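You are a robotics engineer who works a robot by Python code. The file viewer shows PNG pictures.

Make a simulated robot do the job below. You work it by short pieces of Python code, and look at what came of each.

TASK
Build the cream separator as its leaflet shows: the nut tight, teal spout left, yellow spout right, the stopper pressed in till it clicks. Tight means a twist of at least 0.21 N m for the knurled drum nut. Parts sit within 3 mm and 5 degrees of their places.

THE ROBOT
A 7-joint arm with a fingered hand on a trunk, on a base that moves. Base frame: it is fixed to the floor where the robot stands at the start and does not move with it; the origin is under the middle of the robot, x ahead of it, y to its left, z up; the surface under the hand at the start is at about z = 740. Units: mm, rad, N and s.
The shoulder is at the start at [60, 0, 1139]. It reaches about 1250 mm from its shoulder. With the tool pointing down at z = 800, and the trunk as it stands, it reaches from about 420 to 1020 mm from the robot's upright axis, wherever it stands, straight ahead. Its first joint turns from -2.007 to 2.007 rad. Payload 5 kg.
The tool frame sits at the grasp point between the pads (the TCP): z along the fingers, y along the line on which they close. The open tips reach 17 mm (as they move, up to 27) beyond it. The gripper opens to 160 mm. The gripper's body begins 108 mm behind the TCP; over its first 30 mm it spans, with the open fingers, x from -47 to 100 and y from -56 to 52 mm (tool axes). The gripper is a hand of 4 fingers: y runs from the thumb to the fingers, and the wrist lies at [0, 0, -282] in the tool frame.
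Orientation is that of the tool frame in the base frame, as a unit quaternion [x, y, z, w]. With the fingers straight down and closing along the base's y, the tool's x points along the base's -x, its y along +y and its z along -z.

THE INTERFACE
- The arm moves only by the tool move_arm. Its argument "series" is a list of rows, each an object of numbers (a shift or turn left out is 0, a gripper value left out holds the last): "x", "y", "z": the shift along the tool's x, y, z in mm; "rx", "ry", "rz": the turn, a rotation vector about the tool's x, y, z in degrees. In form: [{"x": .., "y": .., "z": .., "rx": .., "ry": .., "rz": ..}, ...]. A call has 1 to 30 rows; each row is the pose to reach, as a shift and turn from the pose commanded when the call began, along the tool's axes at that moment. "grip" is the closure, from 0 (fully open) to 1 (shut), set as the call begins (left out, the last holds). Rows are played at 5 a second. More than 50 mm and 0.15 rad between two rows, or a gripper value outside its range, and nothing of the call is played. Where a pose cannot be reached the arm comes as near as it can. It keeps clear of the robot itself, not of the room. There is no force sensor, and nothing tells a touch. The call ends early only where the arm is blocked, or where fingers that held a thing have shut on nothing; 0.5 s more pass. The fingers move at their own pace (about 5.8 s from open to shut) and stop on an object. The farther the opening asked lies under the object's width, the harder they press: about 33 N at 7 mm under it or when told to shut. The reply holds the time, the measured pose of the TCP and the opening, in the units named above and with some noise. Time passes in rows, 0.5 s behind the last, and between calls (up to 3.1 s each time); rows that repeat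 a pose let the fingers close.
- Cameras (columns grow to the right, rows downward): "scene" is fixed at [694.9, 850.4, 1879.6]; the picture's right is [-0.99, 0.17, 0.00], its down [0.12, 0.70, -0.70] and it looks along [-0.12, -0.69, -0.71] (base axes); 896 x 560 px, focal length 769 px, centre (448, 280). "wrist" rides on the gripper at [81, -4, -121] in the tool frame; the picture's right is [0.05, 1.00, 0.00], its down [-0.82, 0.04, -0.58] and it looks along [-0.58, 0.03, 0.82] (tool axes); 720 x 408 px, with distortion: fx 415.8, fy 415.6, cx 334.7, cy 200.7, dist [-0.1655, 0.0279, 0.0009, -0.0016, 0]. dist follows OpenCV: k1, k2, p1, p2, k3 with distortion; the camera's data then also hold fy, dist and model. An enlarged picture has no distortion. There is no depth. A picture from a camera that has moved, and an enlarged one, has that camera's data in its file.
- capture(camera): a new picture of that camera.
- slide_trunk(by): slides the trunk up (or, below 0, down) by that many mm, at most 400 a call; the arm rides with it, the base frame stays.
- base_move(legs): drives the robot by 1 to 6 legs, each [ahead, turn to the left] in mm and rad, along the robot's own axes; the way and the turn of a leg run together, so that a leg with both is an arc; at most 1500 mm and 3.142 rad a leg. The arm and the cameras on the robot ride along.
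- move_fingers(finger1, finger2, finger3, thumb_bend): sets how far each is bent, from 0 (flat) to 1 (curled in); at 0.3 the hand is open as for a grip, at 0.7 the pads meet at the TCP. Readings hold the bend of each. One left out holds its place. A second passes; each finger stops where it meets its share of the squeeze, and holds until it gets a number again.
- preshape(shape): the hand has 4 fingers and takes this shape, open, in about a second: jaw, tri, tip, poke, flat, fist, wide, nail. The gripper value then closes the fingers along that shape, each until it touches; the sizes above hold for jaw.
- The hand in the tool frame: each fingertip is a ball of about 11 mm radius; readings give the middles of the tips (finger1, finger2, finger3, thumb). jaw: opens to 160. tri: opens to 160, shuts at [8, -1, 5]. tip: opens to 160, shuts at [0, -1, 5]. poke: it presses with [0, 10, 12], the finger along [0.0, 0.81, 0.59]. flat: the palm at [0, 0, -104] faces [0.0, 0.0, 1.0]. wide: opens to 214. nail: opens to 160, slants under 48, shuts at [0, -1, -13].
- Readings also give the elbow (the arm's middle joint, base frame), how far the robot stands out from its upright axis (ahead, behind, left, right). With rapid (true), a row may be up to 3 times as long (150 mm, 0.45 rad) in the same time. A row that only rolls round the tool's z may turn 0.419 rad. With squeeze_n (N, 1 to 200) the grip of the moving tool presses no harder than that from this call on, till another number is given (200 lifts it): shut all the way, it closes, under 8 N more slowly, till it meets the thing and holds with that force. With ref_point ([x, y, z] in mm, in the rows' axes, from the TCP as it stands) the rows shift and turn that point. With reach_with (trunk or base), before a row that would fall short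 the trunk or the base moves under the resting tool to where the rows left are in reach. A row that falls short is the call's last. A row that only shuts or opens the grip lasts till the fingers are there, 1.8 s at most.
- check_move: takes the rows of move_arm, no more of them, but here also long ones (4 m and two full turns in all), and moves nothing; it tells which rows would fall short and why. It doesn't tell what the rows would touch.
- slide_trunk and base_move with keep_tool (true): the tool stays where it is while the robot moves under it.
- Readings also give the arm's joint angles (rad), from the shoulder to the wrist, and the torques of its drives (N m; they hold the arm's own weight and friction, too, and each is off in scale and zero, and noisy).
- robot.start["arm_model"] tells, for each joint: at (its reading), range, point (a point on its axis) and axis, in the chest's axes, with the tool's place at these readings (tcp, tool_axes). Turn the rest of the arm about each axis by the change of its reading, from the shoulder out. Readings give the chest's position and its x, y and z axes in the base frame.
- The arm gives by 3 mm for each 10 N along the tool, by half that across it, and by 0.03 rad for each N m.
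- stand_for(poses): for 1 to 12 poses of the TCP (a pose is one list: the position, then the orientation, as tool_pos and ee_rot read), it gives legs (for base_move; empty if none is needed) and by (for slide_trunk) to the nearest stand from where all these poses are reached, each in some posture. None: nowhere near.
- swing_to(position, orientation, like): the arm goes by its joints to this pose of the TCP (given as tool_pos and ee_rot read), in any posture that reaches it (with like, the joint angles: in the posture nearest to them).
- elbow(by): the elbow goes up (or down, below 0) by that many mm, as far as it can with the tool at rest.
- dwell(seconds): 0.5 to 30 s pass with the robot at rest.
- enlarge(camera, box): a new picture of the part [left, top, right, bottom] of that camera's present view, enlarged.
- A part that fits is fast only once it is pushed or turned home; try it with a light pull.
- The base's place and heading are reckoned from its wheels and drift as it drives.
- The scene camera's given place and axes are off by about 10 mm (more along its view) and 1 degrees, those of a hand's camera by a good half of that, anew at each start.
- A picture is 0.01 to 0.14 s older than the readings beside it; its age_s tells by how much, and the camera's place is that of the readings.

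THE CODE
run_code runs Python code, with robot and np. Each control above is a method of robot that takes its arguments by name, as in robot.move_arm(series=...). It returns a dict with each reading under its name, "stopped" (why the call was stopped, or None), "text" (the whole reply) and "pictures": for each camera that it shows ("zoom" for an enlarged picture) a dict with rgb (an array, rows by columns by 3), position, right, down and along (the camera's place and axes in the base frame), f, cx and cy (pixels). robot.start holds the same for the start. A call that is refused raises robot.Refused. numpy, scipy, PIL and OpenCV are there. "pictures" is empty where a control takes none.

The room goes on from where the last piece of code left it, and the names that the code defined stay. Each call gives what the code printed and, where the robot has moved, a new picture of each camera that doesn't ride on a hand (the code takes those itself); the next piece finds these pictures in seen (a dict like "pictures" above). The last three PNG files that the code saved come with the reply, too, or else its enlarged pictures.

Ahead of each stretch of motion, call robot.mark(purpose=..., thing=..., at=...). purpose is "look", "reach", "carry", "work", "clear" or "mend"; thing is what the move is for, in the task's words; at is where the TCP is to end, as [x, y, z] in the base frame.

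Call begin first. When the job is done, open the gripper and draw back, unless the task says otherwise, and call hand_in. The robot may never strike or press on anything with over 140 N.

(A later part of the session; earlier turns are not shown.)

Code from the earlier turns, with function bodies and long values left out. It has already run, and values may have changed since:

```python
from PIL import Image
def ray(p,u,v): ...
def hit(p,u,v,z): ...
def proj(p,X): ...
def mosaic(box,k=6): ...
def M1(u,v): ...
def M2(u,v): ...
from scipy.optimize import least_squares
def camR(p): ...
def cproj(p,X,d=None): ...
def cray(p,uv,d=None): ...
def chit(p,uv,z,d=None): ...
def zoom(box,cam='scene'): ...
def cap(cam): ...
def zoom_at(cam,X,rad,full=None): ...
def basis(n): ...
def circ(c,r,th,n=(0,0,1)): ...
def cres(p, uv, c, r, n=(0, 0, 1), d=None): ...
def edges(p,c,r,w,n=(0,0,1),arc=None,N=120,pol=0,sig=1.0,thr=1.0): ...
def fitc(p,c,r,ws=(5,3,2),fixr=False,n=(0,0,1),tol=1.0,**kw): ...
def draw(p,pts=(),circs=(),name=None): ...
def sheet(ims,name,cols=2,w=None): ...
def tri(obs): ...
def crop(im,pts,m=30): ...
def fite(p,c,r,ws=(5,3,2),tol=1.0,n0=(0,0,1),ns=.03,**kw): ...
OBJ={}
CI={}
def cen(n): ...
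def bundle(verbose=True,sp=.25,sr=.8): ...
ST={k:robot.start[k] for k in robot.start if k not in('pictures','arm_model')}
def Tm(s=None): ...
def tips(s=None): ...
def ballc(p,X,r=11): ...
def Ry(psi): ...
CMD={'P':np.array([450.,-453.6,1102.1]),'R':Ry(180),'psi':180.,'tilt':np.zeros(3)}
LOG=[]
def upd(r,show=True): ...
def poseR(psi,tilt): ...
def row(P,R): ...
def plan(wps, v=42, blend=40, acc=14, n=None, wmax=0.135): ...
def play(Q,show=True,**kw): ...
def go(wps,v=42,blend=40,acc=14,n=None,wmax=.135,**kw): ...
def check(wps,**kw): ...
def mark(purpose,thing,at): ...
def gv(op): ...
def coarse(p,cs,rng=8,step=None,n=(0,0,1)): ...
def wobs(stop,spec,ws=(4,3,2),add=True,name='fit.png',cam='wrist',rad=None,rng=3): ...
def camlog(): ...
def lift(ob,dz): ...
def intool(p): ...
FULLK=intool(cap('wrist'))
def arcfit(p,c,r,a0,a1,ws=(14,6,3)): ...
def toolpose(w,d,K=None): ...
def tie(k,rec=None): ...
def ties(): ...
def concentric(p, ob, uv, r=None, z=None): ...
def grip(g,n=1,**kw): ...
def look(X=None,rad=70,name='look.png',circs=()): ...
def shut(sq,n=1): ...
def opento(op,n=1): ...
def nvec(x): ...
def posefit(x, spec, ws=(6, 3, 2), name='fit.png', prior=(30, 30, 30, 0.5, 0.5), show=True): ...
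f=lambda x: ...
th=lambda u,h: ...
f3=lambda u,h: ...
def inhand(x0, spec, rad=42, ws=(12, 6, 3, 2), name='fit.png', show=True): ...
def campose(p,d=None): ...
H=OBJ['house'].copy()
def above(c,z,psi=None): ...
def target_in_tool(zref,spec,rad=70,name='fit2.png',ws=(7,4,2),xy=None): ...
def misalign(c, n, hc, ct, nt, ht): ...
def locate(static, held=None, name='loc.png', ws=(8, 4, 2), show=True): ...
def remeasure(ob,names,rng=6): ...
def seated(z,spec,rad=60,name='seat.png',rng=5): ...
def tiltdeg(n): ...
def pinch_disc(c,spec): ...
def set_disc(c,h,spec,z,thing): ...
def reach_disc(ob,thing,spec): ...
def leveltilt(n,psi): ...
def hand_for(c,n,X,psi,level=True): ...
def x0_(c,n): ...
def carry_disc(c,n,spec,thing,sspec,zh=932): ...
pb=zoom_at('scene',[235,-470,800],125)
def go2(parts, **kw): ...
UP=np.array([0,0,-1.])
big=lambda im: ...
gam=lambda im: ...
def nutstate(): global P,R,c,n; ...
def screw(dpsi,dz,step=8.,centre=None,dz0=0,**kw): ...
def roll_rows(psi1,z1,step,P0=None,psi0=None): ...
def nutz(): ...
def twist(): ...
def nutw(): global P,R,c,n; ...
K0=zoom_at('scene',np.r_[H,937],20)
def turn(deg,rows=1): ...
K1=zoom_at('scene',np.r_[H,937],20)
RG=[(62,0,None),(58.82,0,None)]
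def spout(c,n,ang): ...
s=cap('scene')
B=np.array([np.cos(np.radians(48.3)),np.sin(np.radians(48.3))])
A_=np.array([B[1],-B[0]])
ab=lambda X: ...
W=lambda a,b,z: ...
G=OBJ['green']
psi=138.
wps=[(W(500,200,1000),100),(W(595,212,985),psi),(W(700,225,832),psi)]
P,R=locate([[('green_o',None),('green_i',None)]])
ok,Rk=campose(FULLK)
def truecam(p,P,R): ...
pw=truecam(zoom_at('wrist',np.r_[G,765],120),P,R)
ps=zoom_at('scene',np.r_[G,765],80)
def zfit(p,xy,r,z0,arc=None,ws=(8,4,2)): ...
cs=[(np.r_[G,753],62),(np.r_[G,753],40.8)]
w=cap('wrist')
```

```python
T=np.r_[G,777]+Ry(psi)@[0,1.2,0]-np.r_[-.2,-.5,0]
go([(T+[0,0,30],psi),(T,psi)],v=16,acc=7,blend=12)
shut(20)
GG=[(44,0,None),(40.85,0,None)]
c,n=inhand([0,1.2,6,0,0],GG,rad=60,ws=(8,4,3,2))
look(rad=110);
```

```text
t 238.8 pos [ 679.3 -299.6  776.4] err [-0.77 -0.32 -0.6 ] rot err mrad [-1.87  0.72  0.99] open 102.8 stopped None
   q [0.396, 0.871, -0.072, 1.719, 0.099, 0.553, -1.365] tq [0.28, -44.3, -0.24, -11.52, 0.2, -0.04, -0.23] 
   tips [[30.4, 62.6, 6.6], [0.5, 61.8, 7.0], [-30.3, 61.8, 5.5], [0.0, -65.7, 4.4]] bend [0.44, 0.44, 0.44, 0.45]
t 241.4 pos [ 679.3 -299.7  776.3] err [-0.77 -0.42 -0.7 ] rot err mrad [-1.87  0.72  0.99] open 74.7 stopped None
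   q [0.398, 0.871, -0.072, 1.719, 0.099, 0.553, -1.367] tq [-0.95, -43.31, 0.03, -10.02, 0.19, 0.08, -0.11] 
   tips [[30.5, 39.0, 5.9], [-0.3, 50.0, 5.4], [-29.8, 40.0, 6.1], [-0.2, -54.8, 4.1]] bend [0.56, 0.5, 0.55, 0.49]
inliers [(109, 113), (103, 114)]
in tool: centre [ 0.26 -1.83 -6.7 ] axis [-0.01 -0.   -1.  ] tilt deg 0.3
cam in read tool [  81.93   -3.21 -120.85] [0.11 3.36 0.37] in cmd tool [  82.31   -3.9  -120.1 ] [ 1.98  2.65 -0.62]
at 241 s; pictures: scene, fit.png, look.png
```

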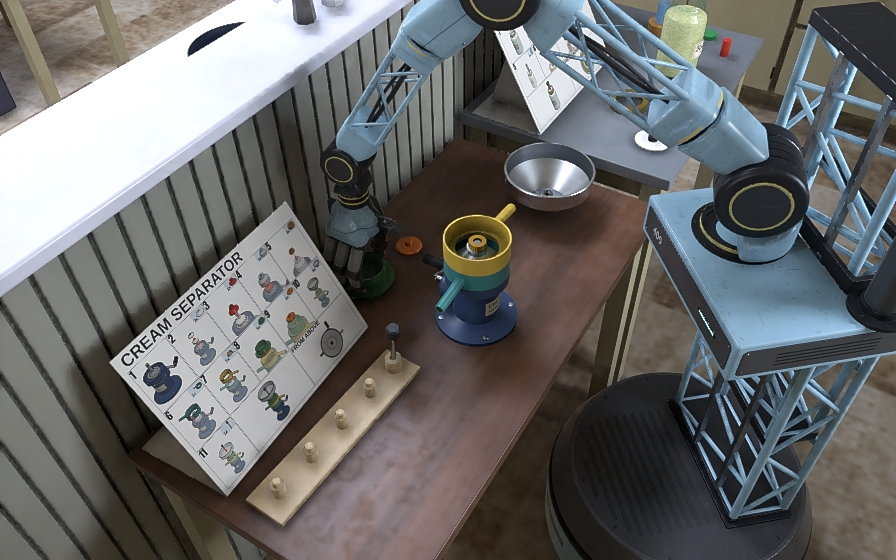

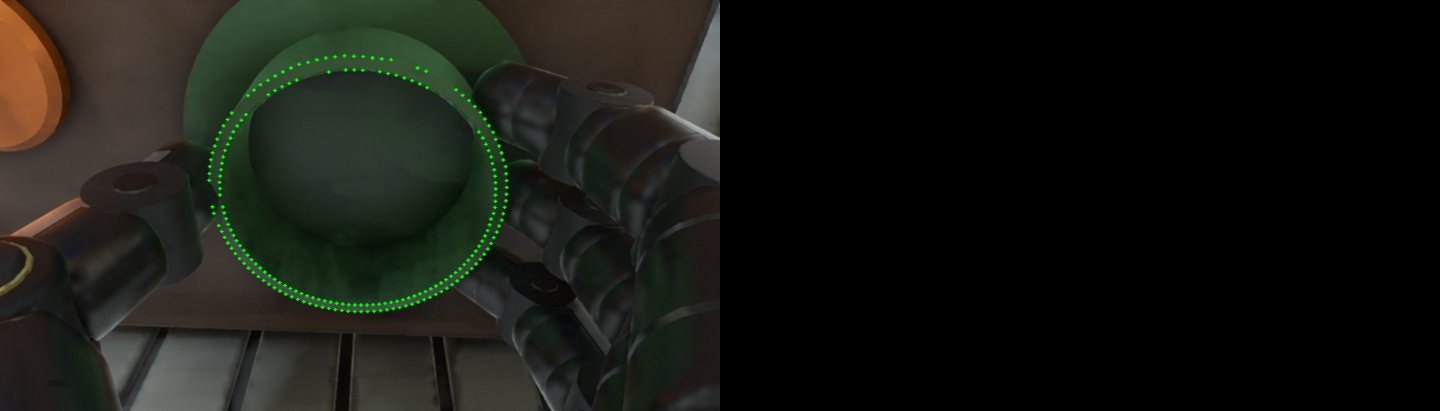

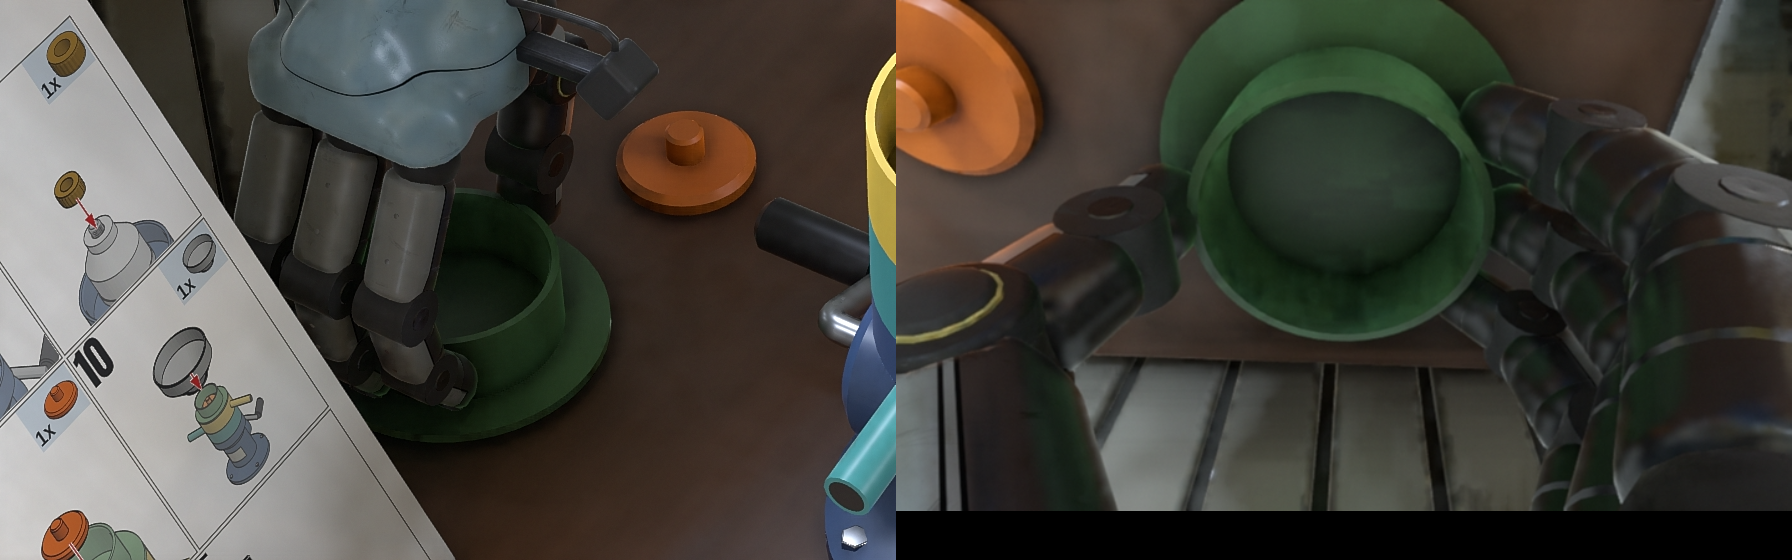

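```python
mark('carry','green cover',hand_for(c,UP,np.r_[H,987],psi)[0])
wps=[(CMD['P']+[0,0,25],psi),(W(698,226,855),psi),(W(618,212,1026),psi),hand_for(c,UP,np.r_[H,1030],psi),hand_for(c,UP,np.r_[H,1001],psi)]
go(wps,blend=[10,30,40,22],v=32,acc=8)
c,n=inhand(x0_(c,n),GG,rad=60,ws=(4,3,2))
P,R=locate([],(c,n,GG+[(62,-32,[(-100,100)])]))
print('centre',P+R@c,'off',(P+R@c)[:2]-H,'axis',R@n)
look(Tm()[0]-[0,0,25],rad=100);
```

```text
t 245.4 pos [ 472.5 -156.7  994.6] err [0.51 0.23 0.3 ] rot err mrad [-1.87  0.72  0.99] open 74.3 stopped None
   q [0.276, 0.18, -0.094, 2.327, 0.024, 0.635, -1.225] tq [-0.43, -21.7, 0.26, -12.27, 0.08, 0.23, -0.07] 
   tips [[30.5, 39.0, 5.9], [0.7, 50.2, 6.4], [-29.8, 40.0, 6.1], [-0.2, -54.8, 4.1]] bend [0.56, 0.5, 0.55, 0.49]
inliers [(114, 115), (113, 119)]
in tool: centre [ 0.33 -1.88 -6.63] axis [-0. -0. -1.] tilt deg 0.1
inliers [(73, 89), (61, 85), (60, 63)]
true-cmd [-0.09 -0.8   0.05] [-2.91 -0.03  0.99] true-read [-0.6  -1.03 -0.24] true-camread [ 0.71 -0.41  0.79]
centre [ 470.4  -158.89 1000.99] off [-0.17 -0.77] axis [0. 0. 1.]
cam in read tool [  82.76   -5.43 -120.35] [1.66 2.3  0.49] in cmd tool [  82.61   -4.78 -120.6 ] [ 3.53  1.59 -0.49]
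at 245 s; pictures: scene, fit.png, loc.png, look.png
```

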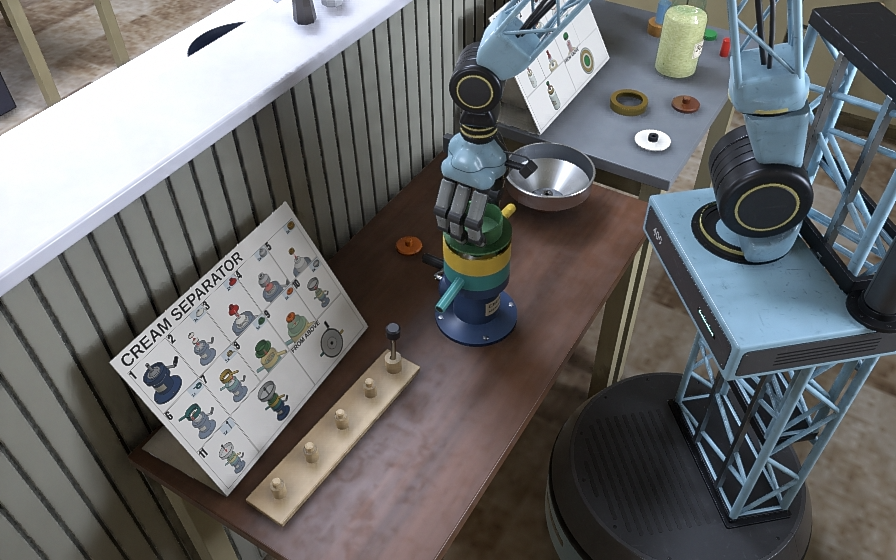

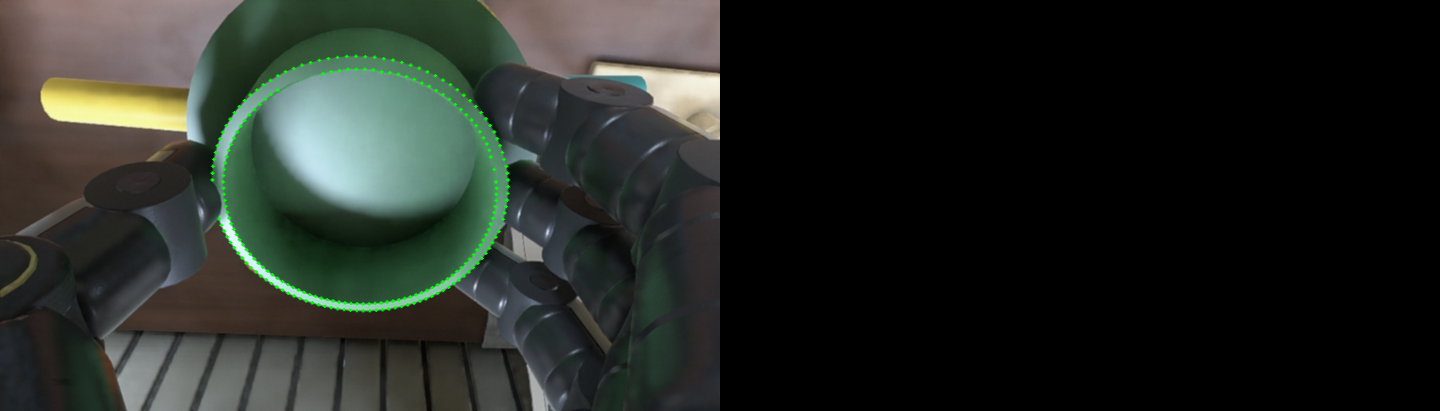

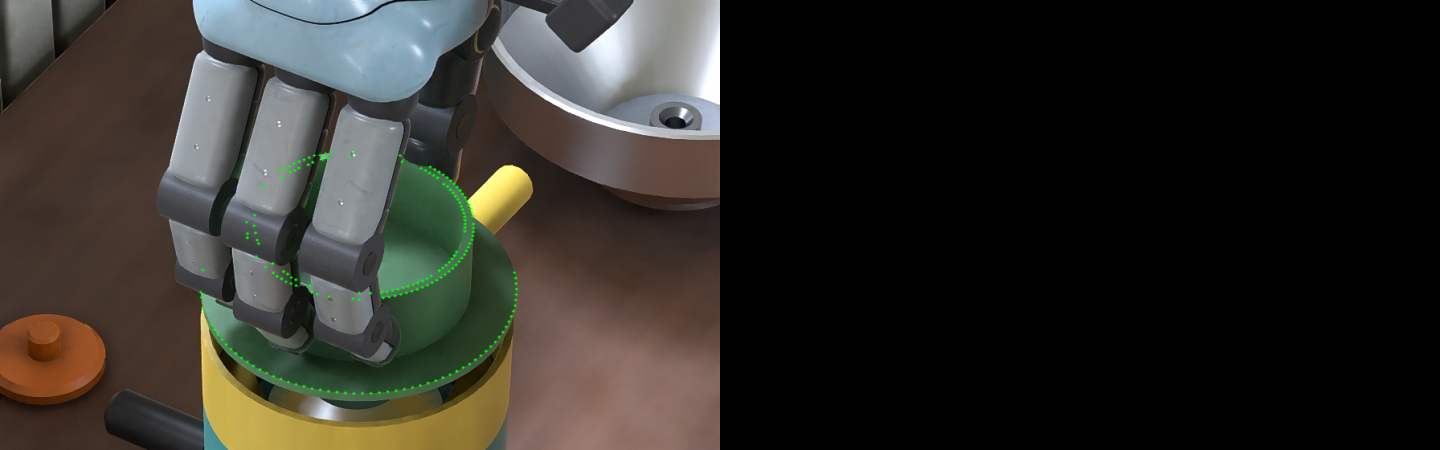

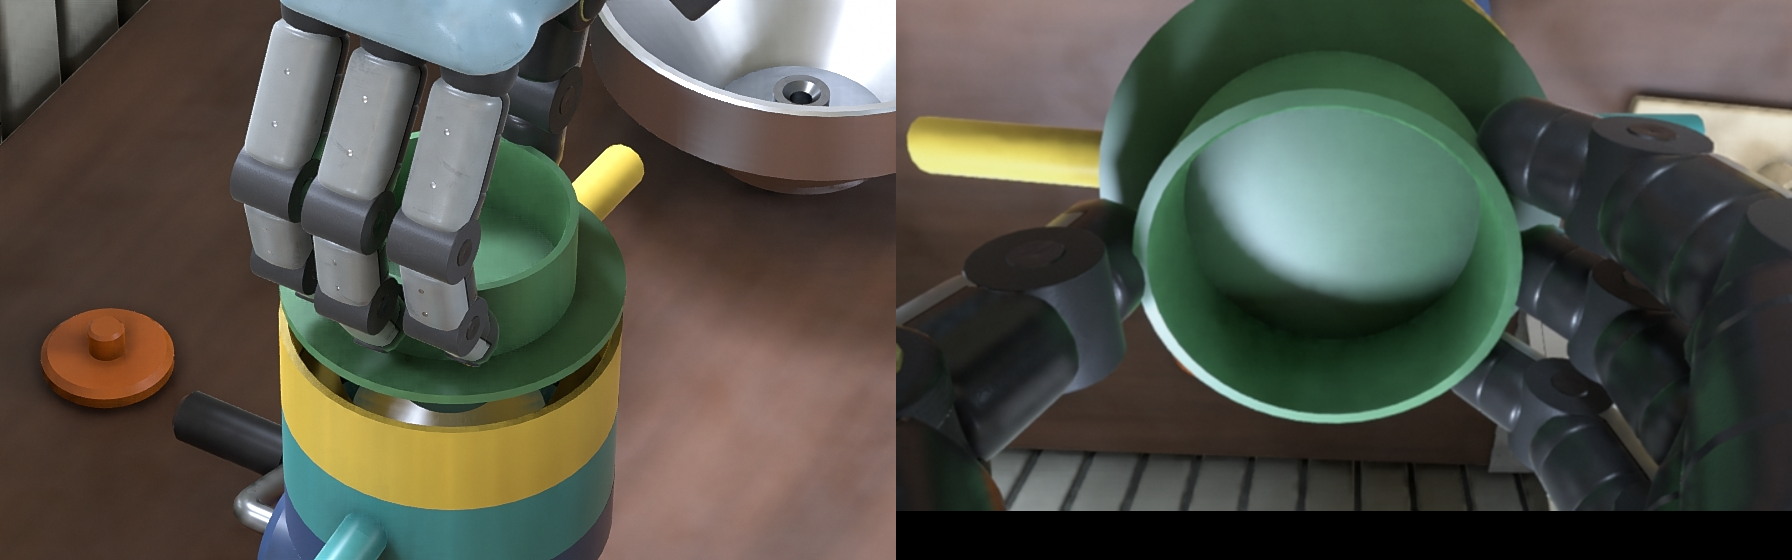

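```python
X=P+R@c;d=np.r_[H+[.3,-.1],986.4]-X
go([(CMD['P']+[d[0],d[1],-4],psi),(CMD['P']+d,psi)],v=4,acc=3,blend=1)
GF=GG+[(62,-32,[(-100,100)])]
P,R=locate([],(c,n,GF))
print('centre',P+R@c,'off',(P+R@c)[:2]-H,'axis',R@n)
seated(987,GF,rad=95)
```

```text
t 246.9 pos [ 470.8 -156.6  981.5] err [-1.65 -0.34  1.78] rot err mrad [0.   0.   0.99] open 74.3 stopped None
   q [0.278, 0.206, -0.091, 2.335, 0.03, 0.6, -1.23] tq [-1.33, -20.86, 0.06, -10.31, -0.04, -0.34, -0.06] 
   tips [[30.5, 39.0, 5.9], [0.1, 49.9, 5.7], [-29.8, 40.0, 6.1], [-0.2, -54.8, 4.1]] bend [0.56, 0.5, 0.55, 0.49]
inliers [(27, 59), (45, 82), (58, 63)]
true-cmd [0.66 1.75 0.04] [-1.3   0.67  0.99] true-read [ 2.32  2.09 -1.74] true-camread [ 0.03  0.62 -0.53]
centre [ 471.62 -155.68  986.38] off [1.05 2.44] axis [ 0. -0.  1.]
inliers [(64, 85), (65, 86), (58, 61)]
if on the axis: z 987.73 side offset [ 0.58 -0.13] tilt deg [-0.1 -0.1]
at 247 s; pictures: scene, loc.png, seat.png
```

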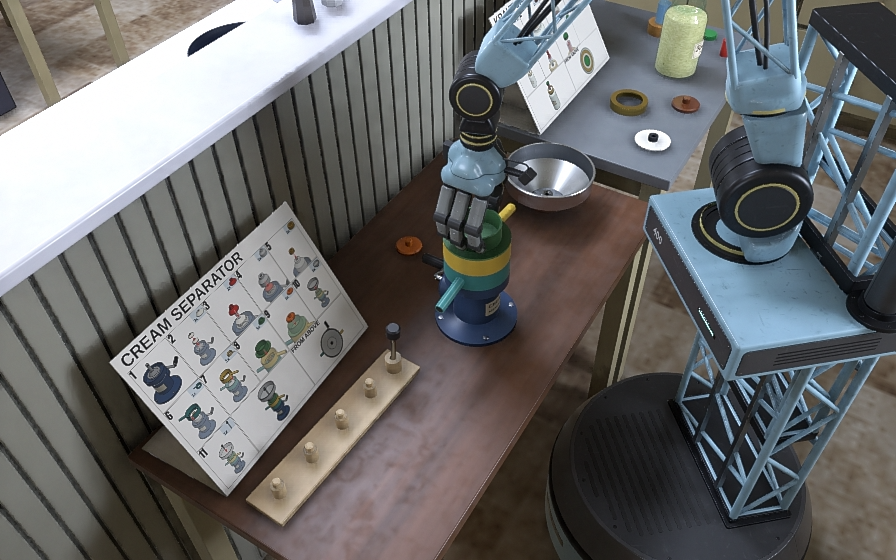

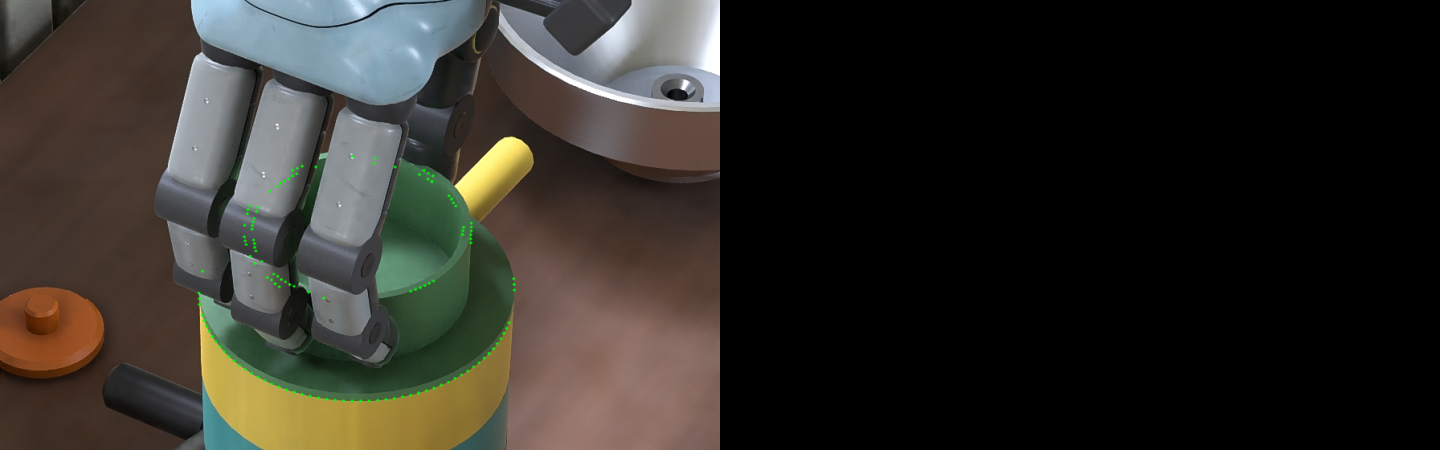

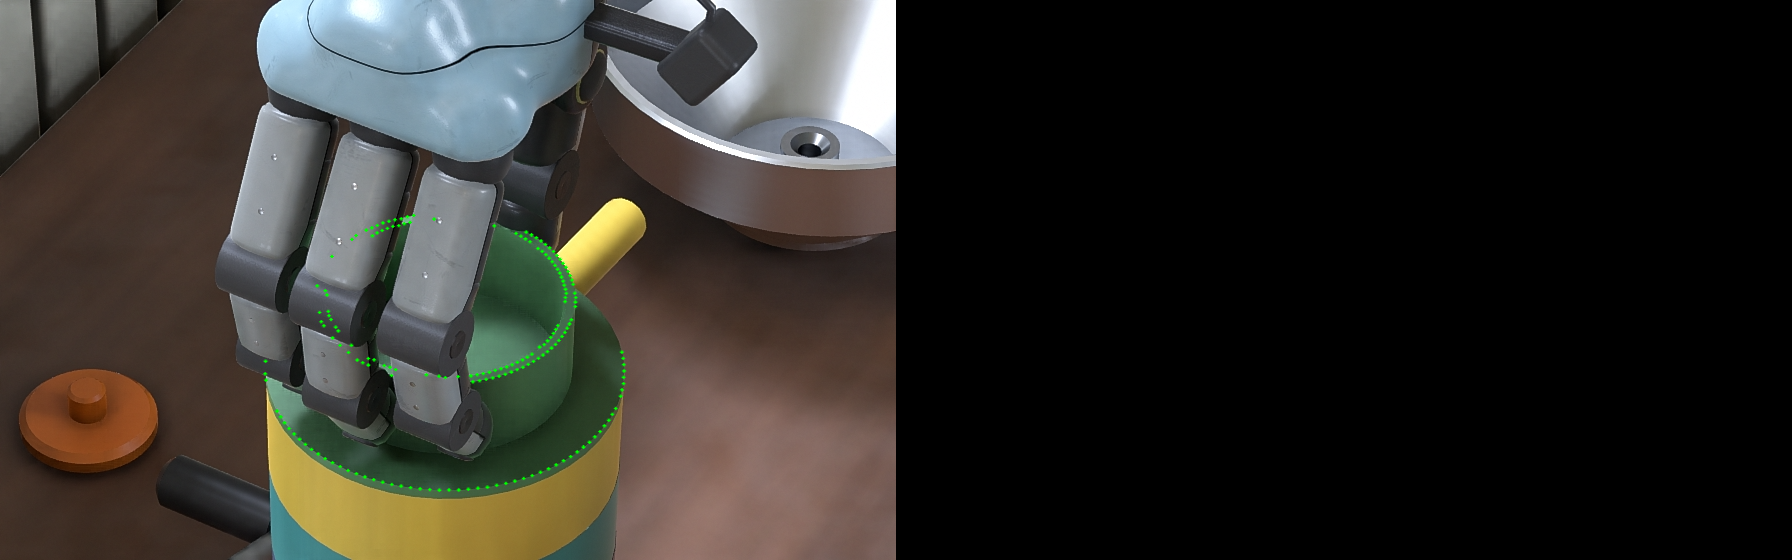

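```python
import os,glob
print([(f,int(os.path.getmtime(f))%100000) for f in sorted(glob.glob('*.png'),key=os.path.getmtime)])
last=None
for s_,c_ in LOG:
    k=str(s_.get('fingertips'))
    if k!=last and s_.get('opening',999)<75:print(s_['t'],s_['opening'],k,s_.get('bend'),round(float(c_['P'][2]),1))
    last=k
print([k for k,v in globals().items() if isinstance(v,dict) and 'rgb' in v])
```

```text
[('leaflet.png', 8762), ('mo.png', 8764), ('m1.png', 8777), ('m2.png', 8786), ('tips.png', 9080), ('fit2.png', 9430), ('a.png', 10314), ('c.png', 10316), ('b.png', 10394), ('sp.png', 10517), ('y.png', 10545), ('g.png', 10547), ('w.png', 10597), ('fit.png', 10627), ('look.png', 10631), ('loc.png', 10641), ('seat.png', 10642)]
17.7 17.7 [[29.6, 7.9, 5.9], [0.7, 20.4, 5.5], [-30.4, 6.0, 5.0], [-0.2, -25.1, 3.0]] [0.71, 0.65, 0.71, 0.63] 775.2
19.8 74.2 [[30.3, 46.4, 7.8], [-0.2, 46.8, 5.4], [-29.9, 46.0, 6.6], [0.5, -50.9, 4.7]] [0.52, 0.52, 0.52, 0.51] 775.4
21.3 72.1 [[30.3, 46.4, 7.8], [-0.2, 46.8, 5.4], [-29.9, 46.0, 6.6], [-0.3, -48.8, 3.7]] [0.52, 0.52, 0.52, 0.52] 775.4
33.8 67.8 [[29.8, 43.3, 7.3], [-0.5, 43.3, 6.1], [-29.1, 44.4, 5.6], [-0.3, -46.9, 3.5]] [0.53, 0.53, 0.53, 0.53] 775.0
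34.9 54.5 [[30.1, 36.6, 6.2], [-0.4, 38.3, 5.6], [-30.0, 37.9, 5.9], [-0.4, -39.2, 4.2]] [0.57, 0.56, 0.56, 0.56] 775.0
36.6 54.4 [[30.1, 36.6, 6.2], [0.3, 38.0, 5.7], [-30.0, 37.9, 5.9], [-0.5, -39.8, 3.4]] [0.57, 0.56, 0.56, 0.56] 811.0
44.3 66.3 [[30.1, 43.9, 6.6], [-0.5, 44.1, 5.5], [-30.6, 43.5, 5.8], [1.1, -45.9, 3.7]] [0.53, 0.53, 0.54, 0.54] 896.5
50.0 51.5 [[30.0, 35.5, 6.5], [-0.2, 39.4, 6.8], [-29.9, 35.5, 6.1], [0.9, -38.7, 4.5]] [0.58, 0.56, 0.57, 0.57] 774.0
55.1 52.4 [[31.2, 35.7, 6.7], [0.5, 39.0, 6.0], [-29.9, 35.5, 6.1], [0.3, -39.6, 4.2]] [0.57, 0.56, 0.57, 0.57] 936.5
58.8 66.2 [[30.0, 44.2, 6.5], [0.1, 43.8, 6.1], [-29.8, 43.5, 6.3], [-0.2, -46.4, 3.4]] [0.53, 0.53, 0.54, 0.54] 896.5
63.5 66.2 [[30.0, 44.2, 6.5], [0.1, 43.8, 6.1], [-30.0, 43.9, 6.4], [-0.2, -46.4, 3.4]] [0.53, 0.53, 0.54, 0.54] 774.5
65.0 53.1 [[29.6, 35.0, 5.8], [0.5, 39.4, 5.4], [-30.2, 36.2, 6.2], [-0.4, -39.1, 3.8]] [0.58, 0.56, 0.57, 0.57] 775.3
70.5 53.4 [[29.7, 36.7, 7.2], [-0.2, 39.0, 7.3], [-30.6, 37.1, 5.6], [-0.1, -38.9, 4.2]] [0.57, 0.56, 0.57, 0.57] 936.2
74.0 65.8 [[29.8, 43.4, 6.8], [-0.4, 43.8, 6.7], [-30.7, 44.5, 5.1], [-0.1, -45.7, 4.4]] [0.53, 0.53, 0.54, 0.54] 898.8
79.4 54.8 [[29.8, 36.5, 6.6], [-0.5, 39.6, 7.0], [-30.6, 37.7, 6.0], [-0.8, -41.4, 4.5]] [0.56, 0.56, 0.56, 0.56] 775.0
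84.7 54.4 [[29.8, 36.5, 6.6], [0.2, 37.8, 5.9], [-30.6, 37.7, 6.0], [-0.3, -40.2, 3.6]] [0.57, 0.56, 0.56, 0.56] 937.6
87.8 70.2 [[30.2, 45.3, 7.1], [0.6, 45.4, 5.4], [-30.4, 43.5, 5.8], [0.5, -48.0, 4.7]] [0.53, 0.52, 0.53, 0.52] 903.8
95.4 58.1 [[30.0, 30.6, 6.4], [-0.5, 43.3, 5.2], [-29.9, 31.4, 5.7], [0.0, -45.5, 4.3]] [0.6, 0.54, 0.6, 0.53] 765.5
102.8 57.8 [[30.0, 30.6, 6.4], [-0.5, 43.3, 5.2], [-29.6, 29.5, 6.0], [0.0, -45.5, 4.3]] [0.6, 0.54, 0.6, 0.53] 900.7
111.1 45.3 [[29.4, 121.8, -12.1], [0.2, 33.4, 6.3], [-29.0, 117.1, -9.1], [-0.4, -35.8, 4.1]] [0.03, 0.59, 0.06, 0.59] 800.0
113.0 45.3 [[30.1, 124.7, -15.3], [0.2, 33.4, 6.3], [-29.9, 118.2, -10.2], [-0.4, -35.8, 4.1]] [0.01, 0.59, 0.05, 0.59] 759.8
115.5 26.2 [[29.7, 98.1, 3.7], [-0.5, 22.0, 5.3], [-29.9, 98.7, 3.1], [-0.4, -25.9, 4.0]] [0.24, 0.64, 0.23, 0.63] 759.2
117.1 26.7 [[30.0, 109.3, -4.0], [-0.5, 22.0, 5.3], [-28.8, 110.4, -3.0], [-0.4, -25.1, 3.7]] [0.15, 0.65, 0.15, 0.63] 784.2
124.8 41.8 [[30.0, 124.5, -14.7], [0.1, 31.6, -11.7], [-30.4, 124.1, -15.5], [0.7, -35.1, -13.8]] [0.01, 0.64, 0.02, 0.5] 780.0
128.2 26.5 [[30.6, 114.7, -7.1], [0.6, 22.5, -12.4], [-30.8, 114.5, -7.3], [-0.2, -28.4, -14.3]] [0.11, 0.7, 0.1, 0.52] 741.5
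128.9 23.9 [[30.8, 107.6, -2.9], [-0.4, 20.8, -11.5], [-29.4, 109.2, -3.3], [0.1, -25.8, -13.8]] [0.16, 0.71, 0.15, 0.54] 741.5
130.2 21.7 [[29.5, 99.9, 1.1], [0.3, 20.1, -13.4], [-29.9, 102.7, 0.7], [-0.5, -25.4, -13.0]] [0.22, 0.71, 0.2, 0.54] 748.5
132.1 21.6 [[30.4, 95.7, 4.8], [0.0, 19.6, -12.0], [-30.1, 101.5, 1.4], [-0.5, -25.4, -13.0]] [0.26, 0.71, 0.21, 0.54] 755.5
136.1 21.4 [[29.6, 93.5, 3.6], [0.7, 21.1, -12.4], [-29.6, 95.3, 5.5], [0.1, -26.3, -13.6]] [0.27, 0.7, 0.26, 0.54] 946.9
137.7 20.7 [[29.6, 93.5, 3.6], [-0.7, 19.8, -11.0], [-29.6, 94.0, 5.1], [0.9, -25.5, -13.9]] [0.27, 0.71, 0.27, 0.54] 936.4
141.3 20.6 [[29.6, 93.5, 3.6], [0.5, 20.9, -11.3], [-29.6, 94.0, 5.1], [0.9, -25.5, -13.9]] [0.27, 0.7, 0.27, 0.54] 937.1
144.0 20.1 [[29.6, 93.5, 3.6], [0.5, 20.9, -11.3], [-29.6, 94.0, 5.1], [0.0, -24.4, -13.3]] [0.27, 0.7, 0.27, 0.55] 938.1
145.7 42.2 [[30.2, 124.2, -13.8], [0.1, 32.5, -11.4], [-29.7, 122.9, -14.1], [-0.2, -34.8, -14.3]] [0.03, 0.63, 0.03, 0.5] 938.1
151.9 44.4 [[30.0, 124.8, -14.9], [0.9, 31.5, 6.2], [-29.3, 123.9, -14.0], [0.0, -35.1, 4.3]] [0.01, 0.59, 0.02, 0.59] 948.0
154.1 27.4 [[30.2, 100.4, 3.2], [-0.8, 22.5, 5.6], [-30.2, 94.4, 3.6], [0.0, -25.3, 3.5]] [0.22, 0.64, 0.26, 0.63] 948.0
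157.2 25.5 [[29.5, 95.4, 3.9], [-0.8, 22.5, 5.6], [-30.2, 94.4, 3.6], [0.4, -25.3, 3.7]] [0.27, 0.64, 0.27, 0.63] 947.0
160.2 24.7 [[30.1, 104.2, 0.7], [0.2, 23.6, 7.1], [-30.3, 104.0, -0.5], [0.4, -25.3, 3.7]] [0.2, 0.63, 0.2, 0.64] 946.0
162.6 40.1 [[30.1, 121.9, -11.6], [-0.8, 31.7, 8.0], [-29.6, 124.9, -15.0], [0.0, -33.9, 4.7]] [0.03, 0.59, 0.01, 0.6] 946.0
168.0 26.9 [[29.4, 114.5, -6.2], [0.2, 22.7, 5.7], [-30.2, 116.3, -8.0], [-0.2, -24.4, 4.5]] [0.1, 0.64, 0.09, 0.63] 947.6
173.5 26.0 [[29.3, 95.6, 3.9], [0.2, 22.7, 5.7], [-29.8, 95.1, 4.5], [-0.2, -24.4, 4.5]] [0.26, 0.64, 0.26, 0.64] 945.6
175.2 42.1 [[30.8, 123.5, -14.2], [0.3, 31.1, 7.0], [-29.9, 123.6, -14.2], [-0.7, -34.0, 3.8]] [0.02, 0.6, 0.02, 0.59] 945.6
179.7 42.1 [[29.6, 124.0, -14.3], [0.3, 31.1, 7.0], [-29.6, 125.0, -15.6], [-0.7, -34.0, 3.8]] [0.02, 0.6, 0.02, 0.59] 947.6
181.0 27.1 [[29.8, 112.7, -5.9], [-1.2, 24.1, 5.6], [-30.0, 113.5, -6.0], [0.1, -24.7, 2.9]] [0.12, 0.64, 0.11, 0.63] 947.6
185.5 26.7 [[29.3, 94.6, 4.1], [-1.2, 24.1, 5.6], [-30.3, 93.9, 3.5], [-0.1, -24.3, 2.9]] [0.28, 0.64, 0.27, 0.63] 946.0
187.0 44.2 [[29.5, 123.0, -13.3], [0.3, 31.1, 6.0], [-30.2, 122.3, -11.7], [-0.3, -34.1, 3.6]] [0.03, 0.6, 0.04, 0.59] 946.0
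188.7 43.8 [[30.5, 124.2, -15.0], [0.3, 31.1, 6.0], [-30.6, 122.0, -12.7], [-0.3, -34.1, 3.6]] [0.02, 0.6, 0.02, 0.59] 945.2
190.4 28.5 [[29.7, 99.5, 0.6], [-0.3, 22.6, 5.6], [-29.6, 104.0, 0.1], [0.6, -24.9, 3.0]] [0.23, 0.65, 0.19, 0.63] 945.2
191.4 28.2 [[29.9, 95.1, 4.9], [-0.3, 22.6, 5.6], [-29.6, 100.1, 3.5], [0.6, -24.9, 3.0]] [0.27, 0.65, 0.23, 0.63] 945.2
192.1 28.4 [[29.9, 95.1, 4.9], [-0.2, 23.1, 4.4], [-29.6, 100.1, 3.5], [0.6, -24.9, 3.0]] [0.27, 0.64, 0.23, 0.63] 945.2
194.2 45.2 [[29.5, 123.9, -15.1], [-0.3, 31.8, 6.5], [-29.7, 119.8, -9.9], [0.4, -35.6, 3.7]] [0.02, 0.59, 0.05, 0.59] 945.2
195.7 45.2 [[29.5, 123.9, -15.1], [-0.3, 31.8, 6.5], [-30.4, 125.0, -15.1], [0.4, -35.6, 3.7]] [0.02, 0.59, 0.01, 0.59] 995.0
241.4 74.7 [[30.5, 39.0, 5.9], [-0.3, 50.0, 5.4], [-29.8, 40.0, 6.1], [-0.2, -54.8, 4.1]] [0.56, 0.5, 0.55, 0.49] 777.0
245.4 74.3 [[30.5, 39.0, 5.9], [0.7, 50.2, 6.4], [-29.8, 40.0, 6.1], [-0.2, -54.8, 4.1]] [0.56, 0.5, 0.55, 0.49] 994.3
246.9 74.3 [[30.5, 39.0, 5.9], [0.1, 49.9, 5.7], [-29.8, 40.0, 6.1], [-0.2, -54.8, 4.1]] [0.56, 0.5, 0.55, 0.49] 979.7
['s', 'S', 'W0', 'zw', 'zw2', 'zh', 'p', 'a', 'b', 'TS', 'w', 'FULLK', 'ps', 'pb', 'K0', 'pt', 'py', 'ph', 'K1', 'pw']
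at 247 s; pictures: none, as the robot has not moved
```

View /a.png

```text
The path /a.png does not exist. Please provide a valid path.
```

```python
print(os.getcwd())
ims=[np.array(Image.open(f).convert('RGB')) for f in ['tips.png','fit2.png','a.png','b.png','c.png']]
sheet(ims+[K0['rgb'],K1['rgb'],pb['rgb']],'old.png',2)
z=zoom_at('scene',Tm()[0]+Tm()[1]@[0,55,-20],55);z['rgb']=gam(z['rgb']);draw(z,name='f.png');
```

```text
/workdir/runs/start0
at 247 s; pictures: f.png
```

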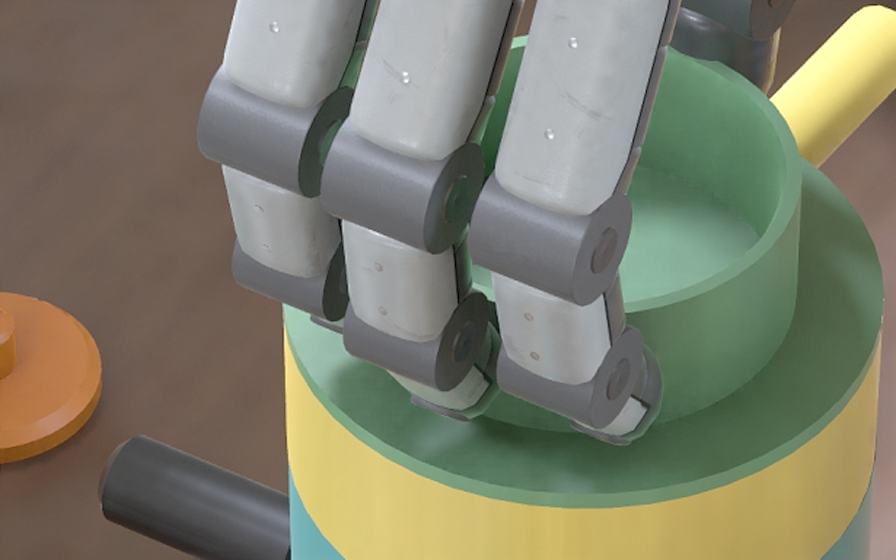

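```python
print([i.shape for i in ims])
Image.fromarray(ims[2]).save('o1.png');Image.fromarray(ims[3]).save('o2.png');Image.fromarray(ims[0]).save('o3.png')
```

```text
[(822, 1440, 3), (411, 1440, 3), (1120, 1792, 3), (411, 720, 3), (1120, 1792, 3)]
at 247 s; pictures: o1.png, o2.png, o3.png
```

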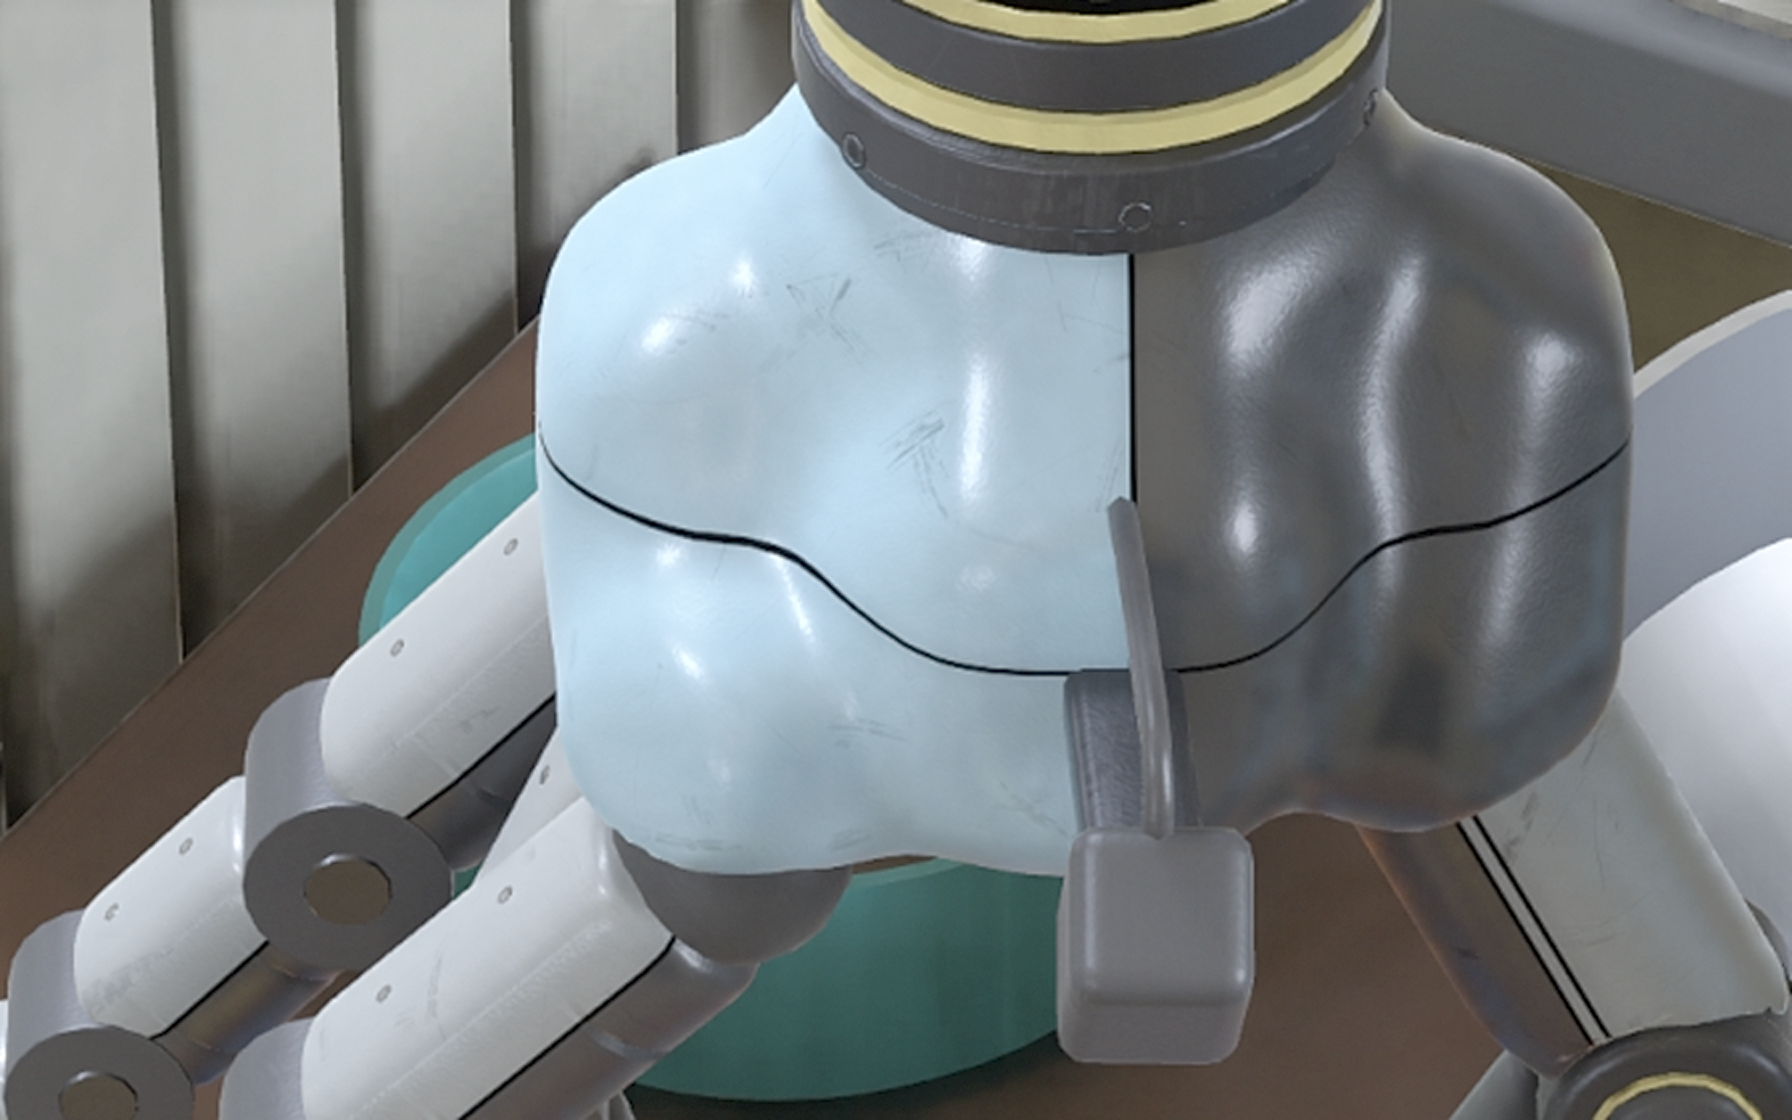

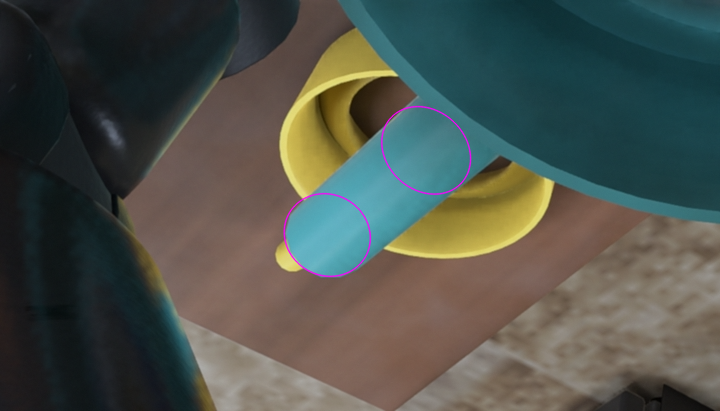

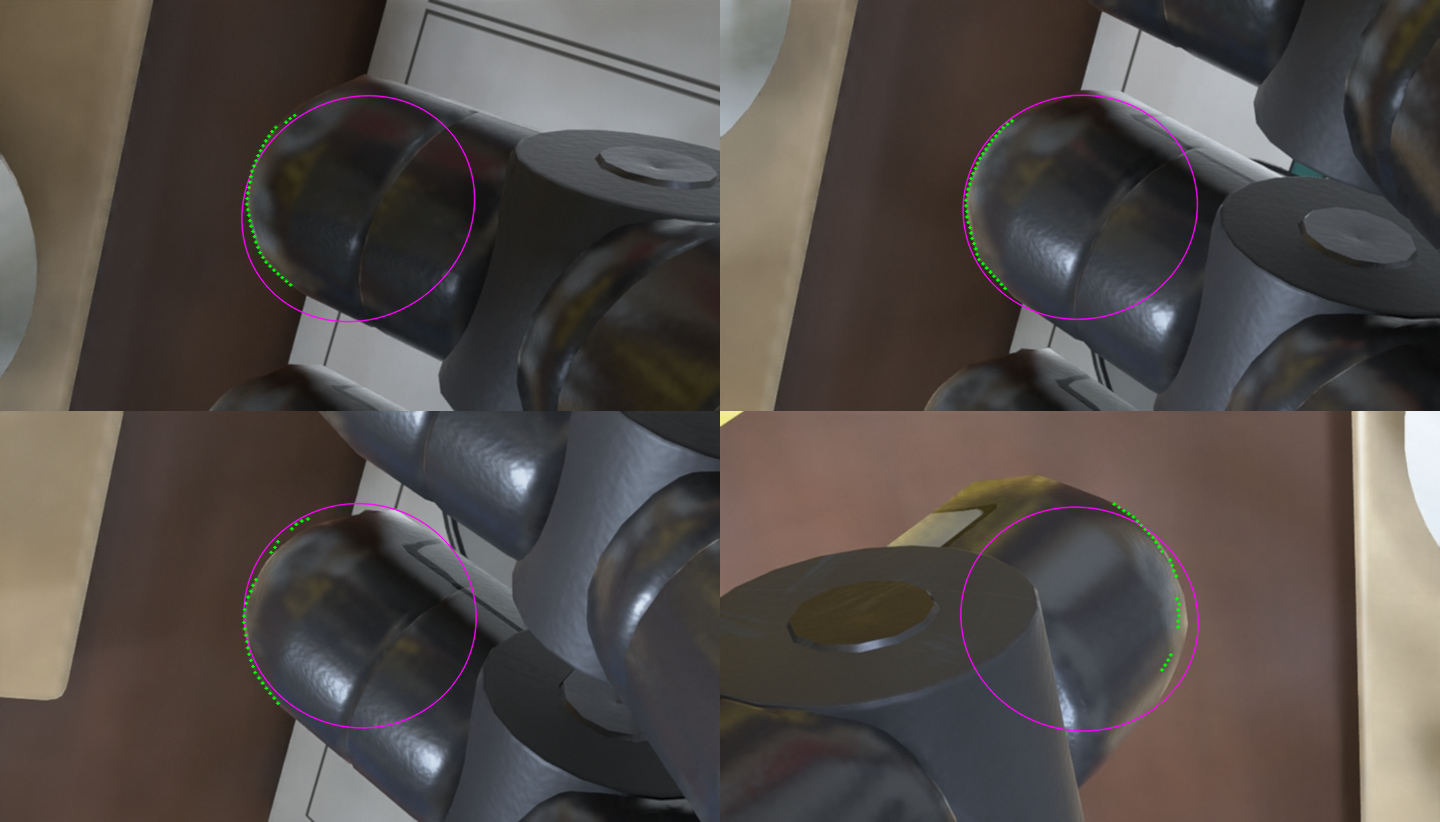

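```python
Image.fromarray(ims[4]).resize((896,560)).save('o1.png')
Pt=np.r_[H+[.5,-.1],987.7]-Tm()[1]@c;Rt=Tm()[1]
def onplane(p,uv,x,P=None,R=None):
    P=Pt if P is None else P;R=Rt if R is None else R
    o,v=cray(p,uv);o=R.T@(o-P);v=R.T@v;return o+v*(x-o[0])/v[0]
for nm,uv,x in[('f1 dip',(617,378),42),('f1 pip',(605,250),42.5),('f2 dip',(464,341),12),('f2 pip',(456,197),12.5),('f1 nail',(628,443),37),('f2 nail',(467,420),7)]:
    print(nm,onplane(z,uv,x))
w=intool(cap('wrist'));w['rgb']=gam(w['rgb']);Image.fromarray(w['rgb']).resize((1440,816),Image.BICUBIC).save('o2.png')
```

```text
f1 dip [ 42.    57.51 -15.99]
f1 pip [ 42.5   64.14 -54.56]
f2 dip [ 12.    65.34 -17.84]
f2 pip [ 12.5   69.11 -58.21]
f1 nail [37.   43.5  15.15]
f2 nail [ 7.   55.86 13.32]
at 247 s; pictures: o1.png, o2.png
```

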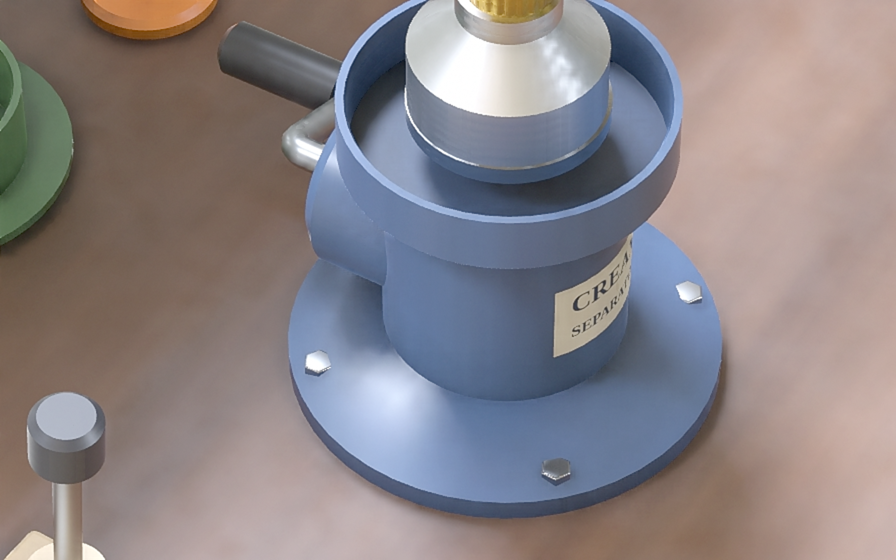

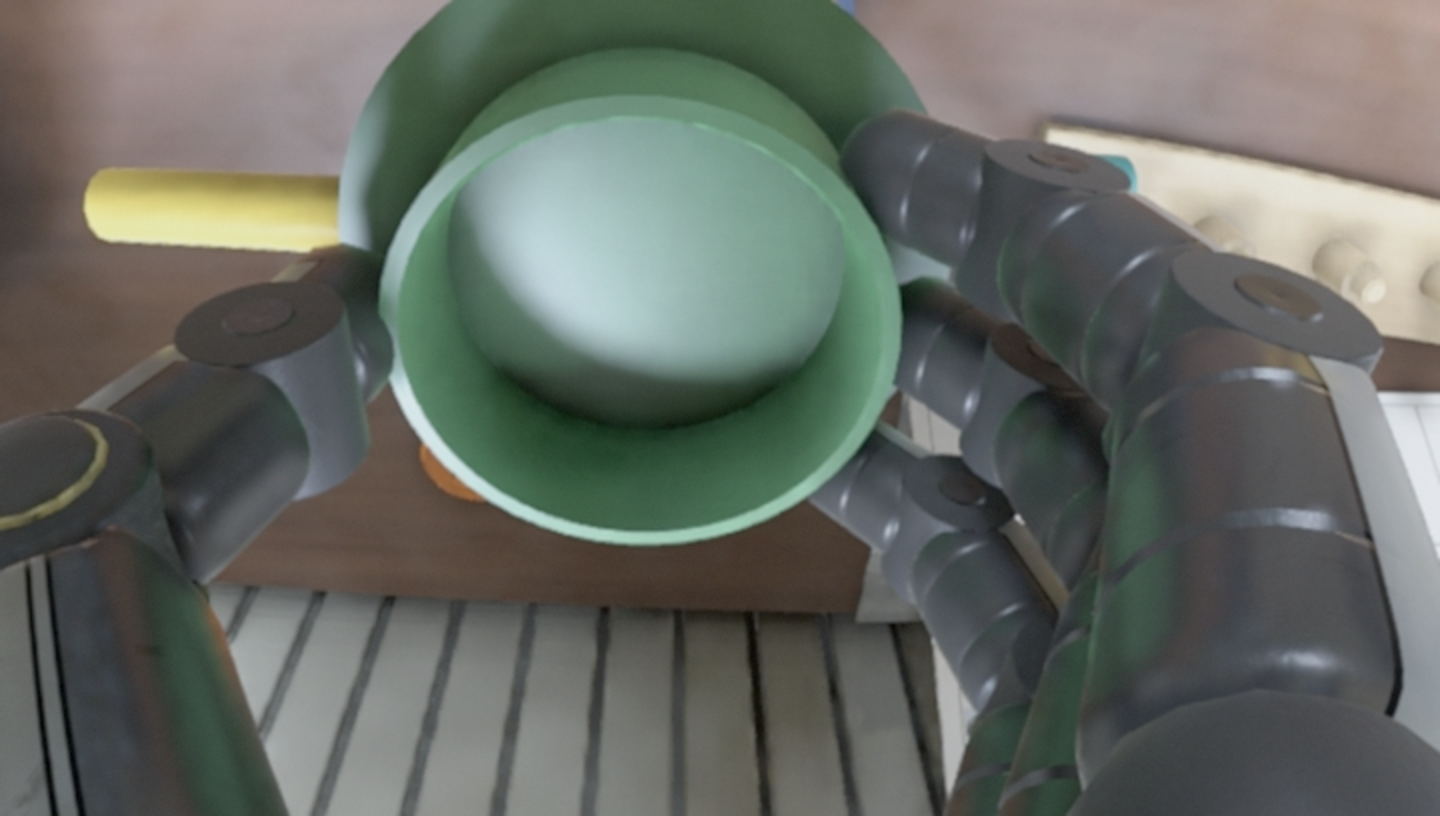

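```python
I3=np.eye(3);Z3=np.zeros(3)
for nm,uv,xs in[('f1 dip',(1058,161),(41,42,43)),('f1 pip',(1278,295),(42,43,44)),('f3 dip',(961,487),(-19,-18,-17)),('th dip',(258,317),(12,13,14,15)),('th pip',(15,468),(13,15,17))]:
    print(nm,[onplane(w,np.array(uv)/2,x,Z3,I3).round(1).tolist() for x in xs])
print(ST['fingertips'])
zz=[intool(zoom_at('wrist',np.array(t,float),30,FULLK)) for t in ([0,-60,-5],[30,48,-3])]
for q in zz:q['rgb']=gam(q['rgb'])
sheet([draw(q) for q in zz],'o1.png',2)
```

```text
f1 dip [[41.0, 51.6, -18.9], [42.0, 50.2, -22.0], [43.0, 48.7, -25.1]]
f1 pip [[42.0, 57.4, -56.9], [43.0, 55.7, -58.9], [44.0, 54.0, -60.9]]
f3 dip [[-19.0, 55.6, -14.1], [-18.0, 55.0, -15.3], [-17.0, 54.4, -16.4]]
th dip [[12.0, -57.8, -18.7], [13.0, -56.9, -20.4], [14.0, -56.0, -22.1], [15.0, -55.1, -23.7]]
th pip [[13.0, -69.4, -55.1], [15.0, -67.1, -57.3], [17.0, -64.9, -59.6]]
[[30.5, 39.0, 5.9], [0.1, 49.9, 5.7], [-29.8, 40.0, 6.1], [-0.2, -54.8, 4.1]]
at 247 s; pictures: o1.png
```

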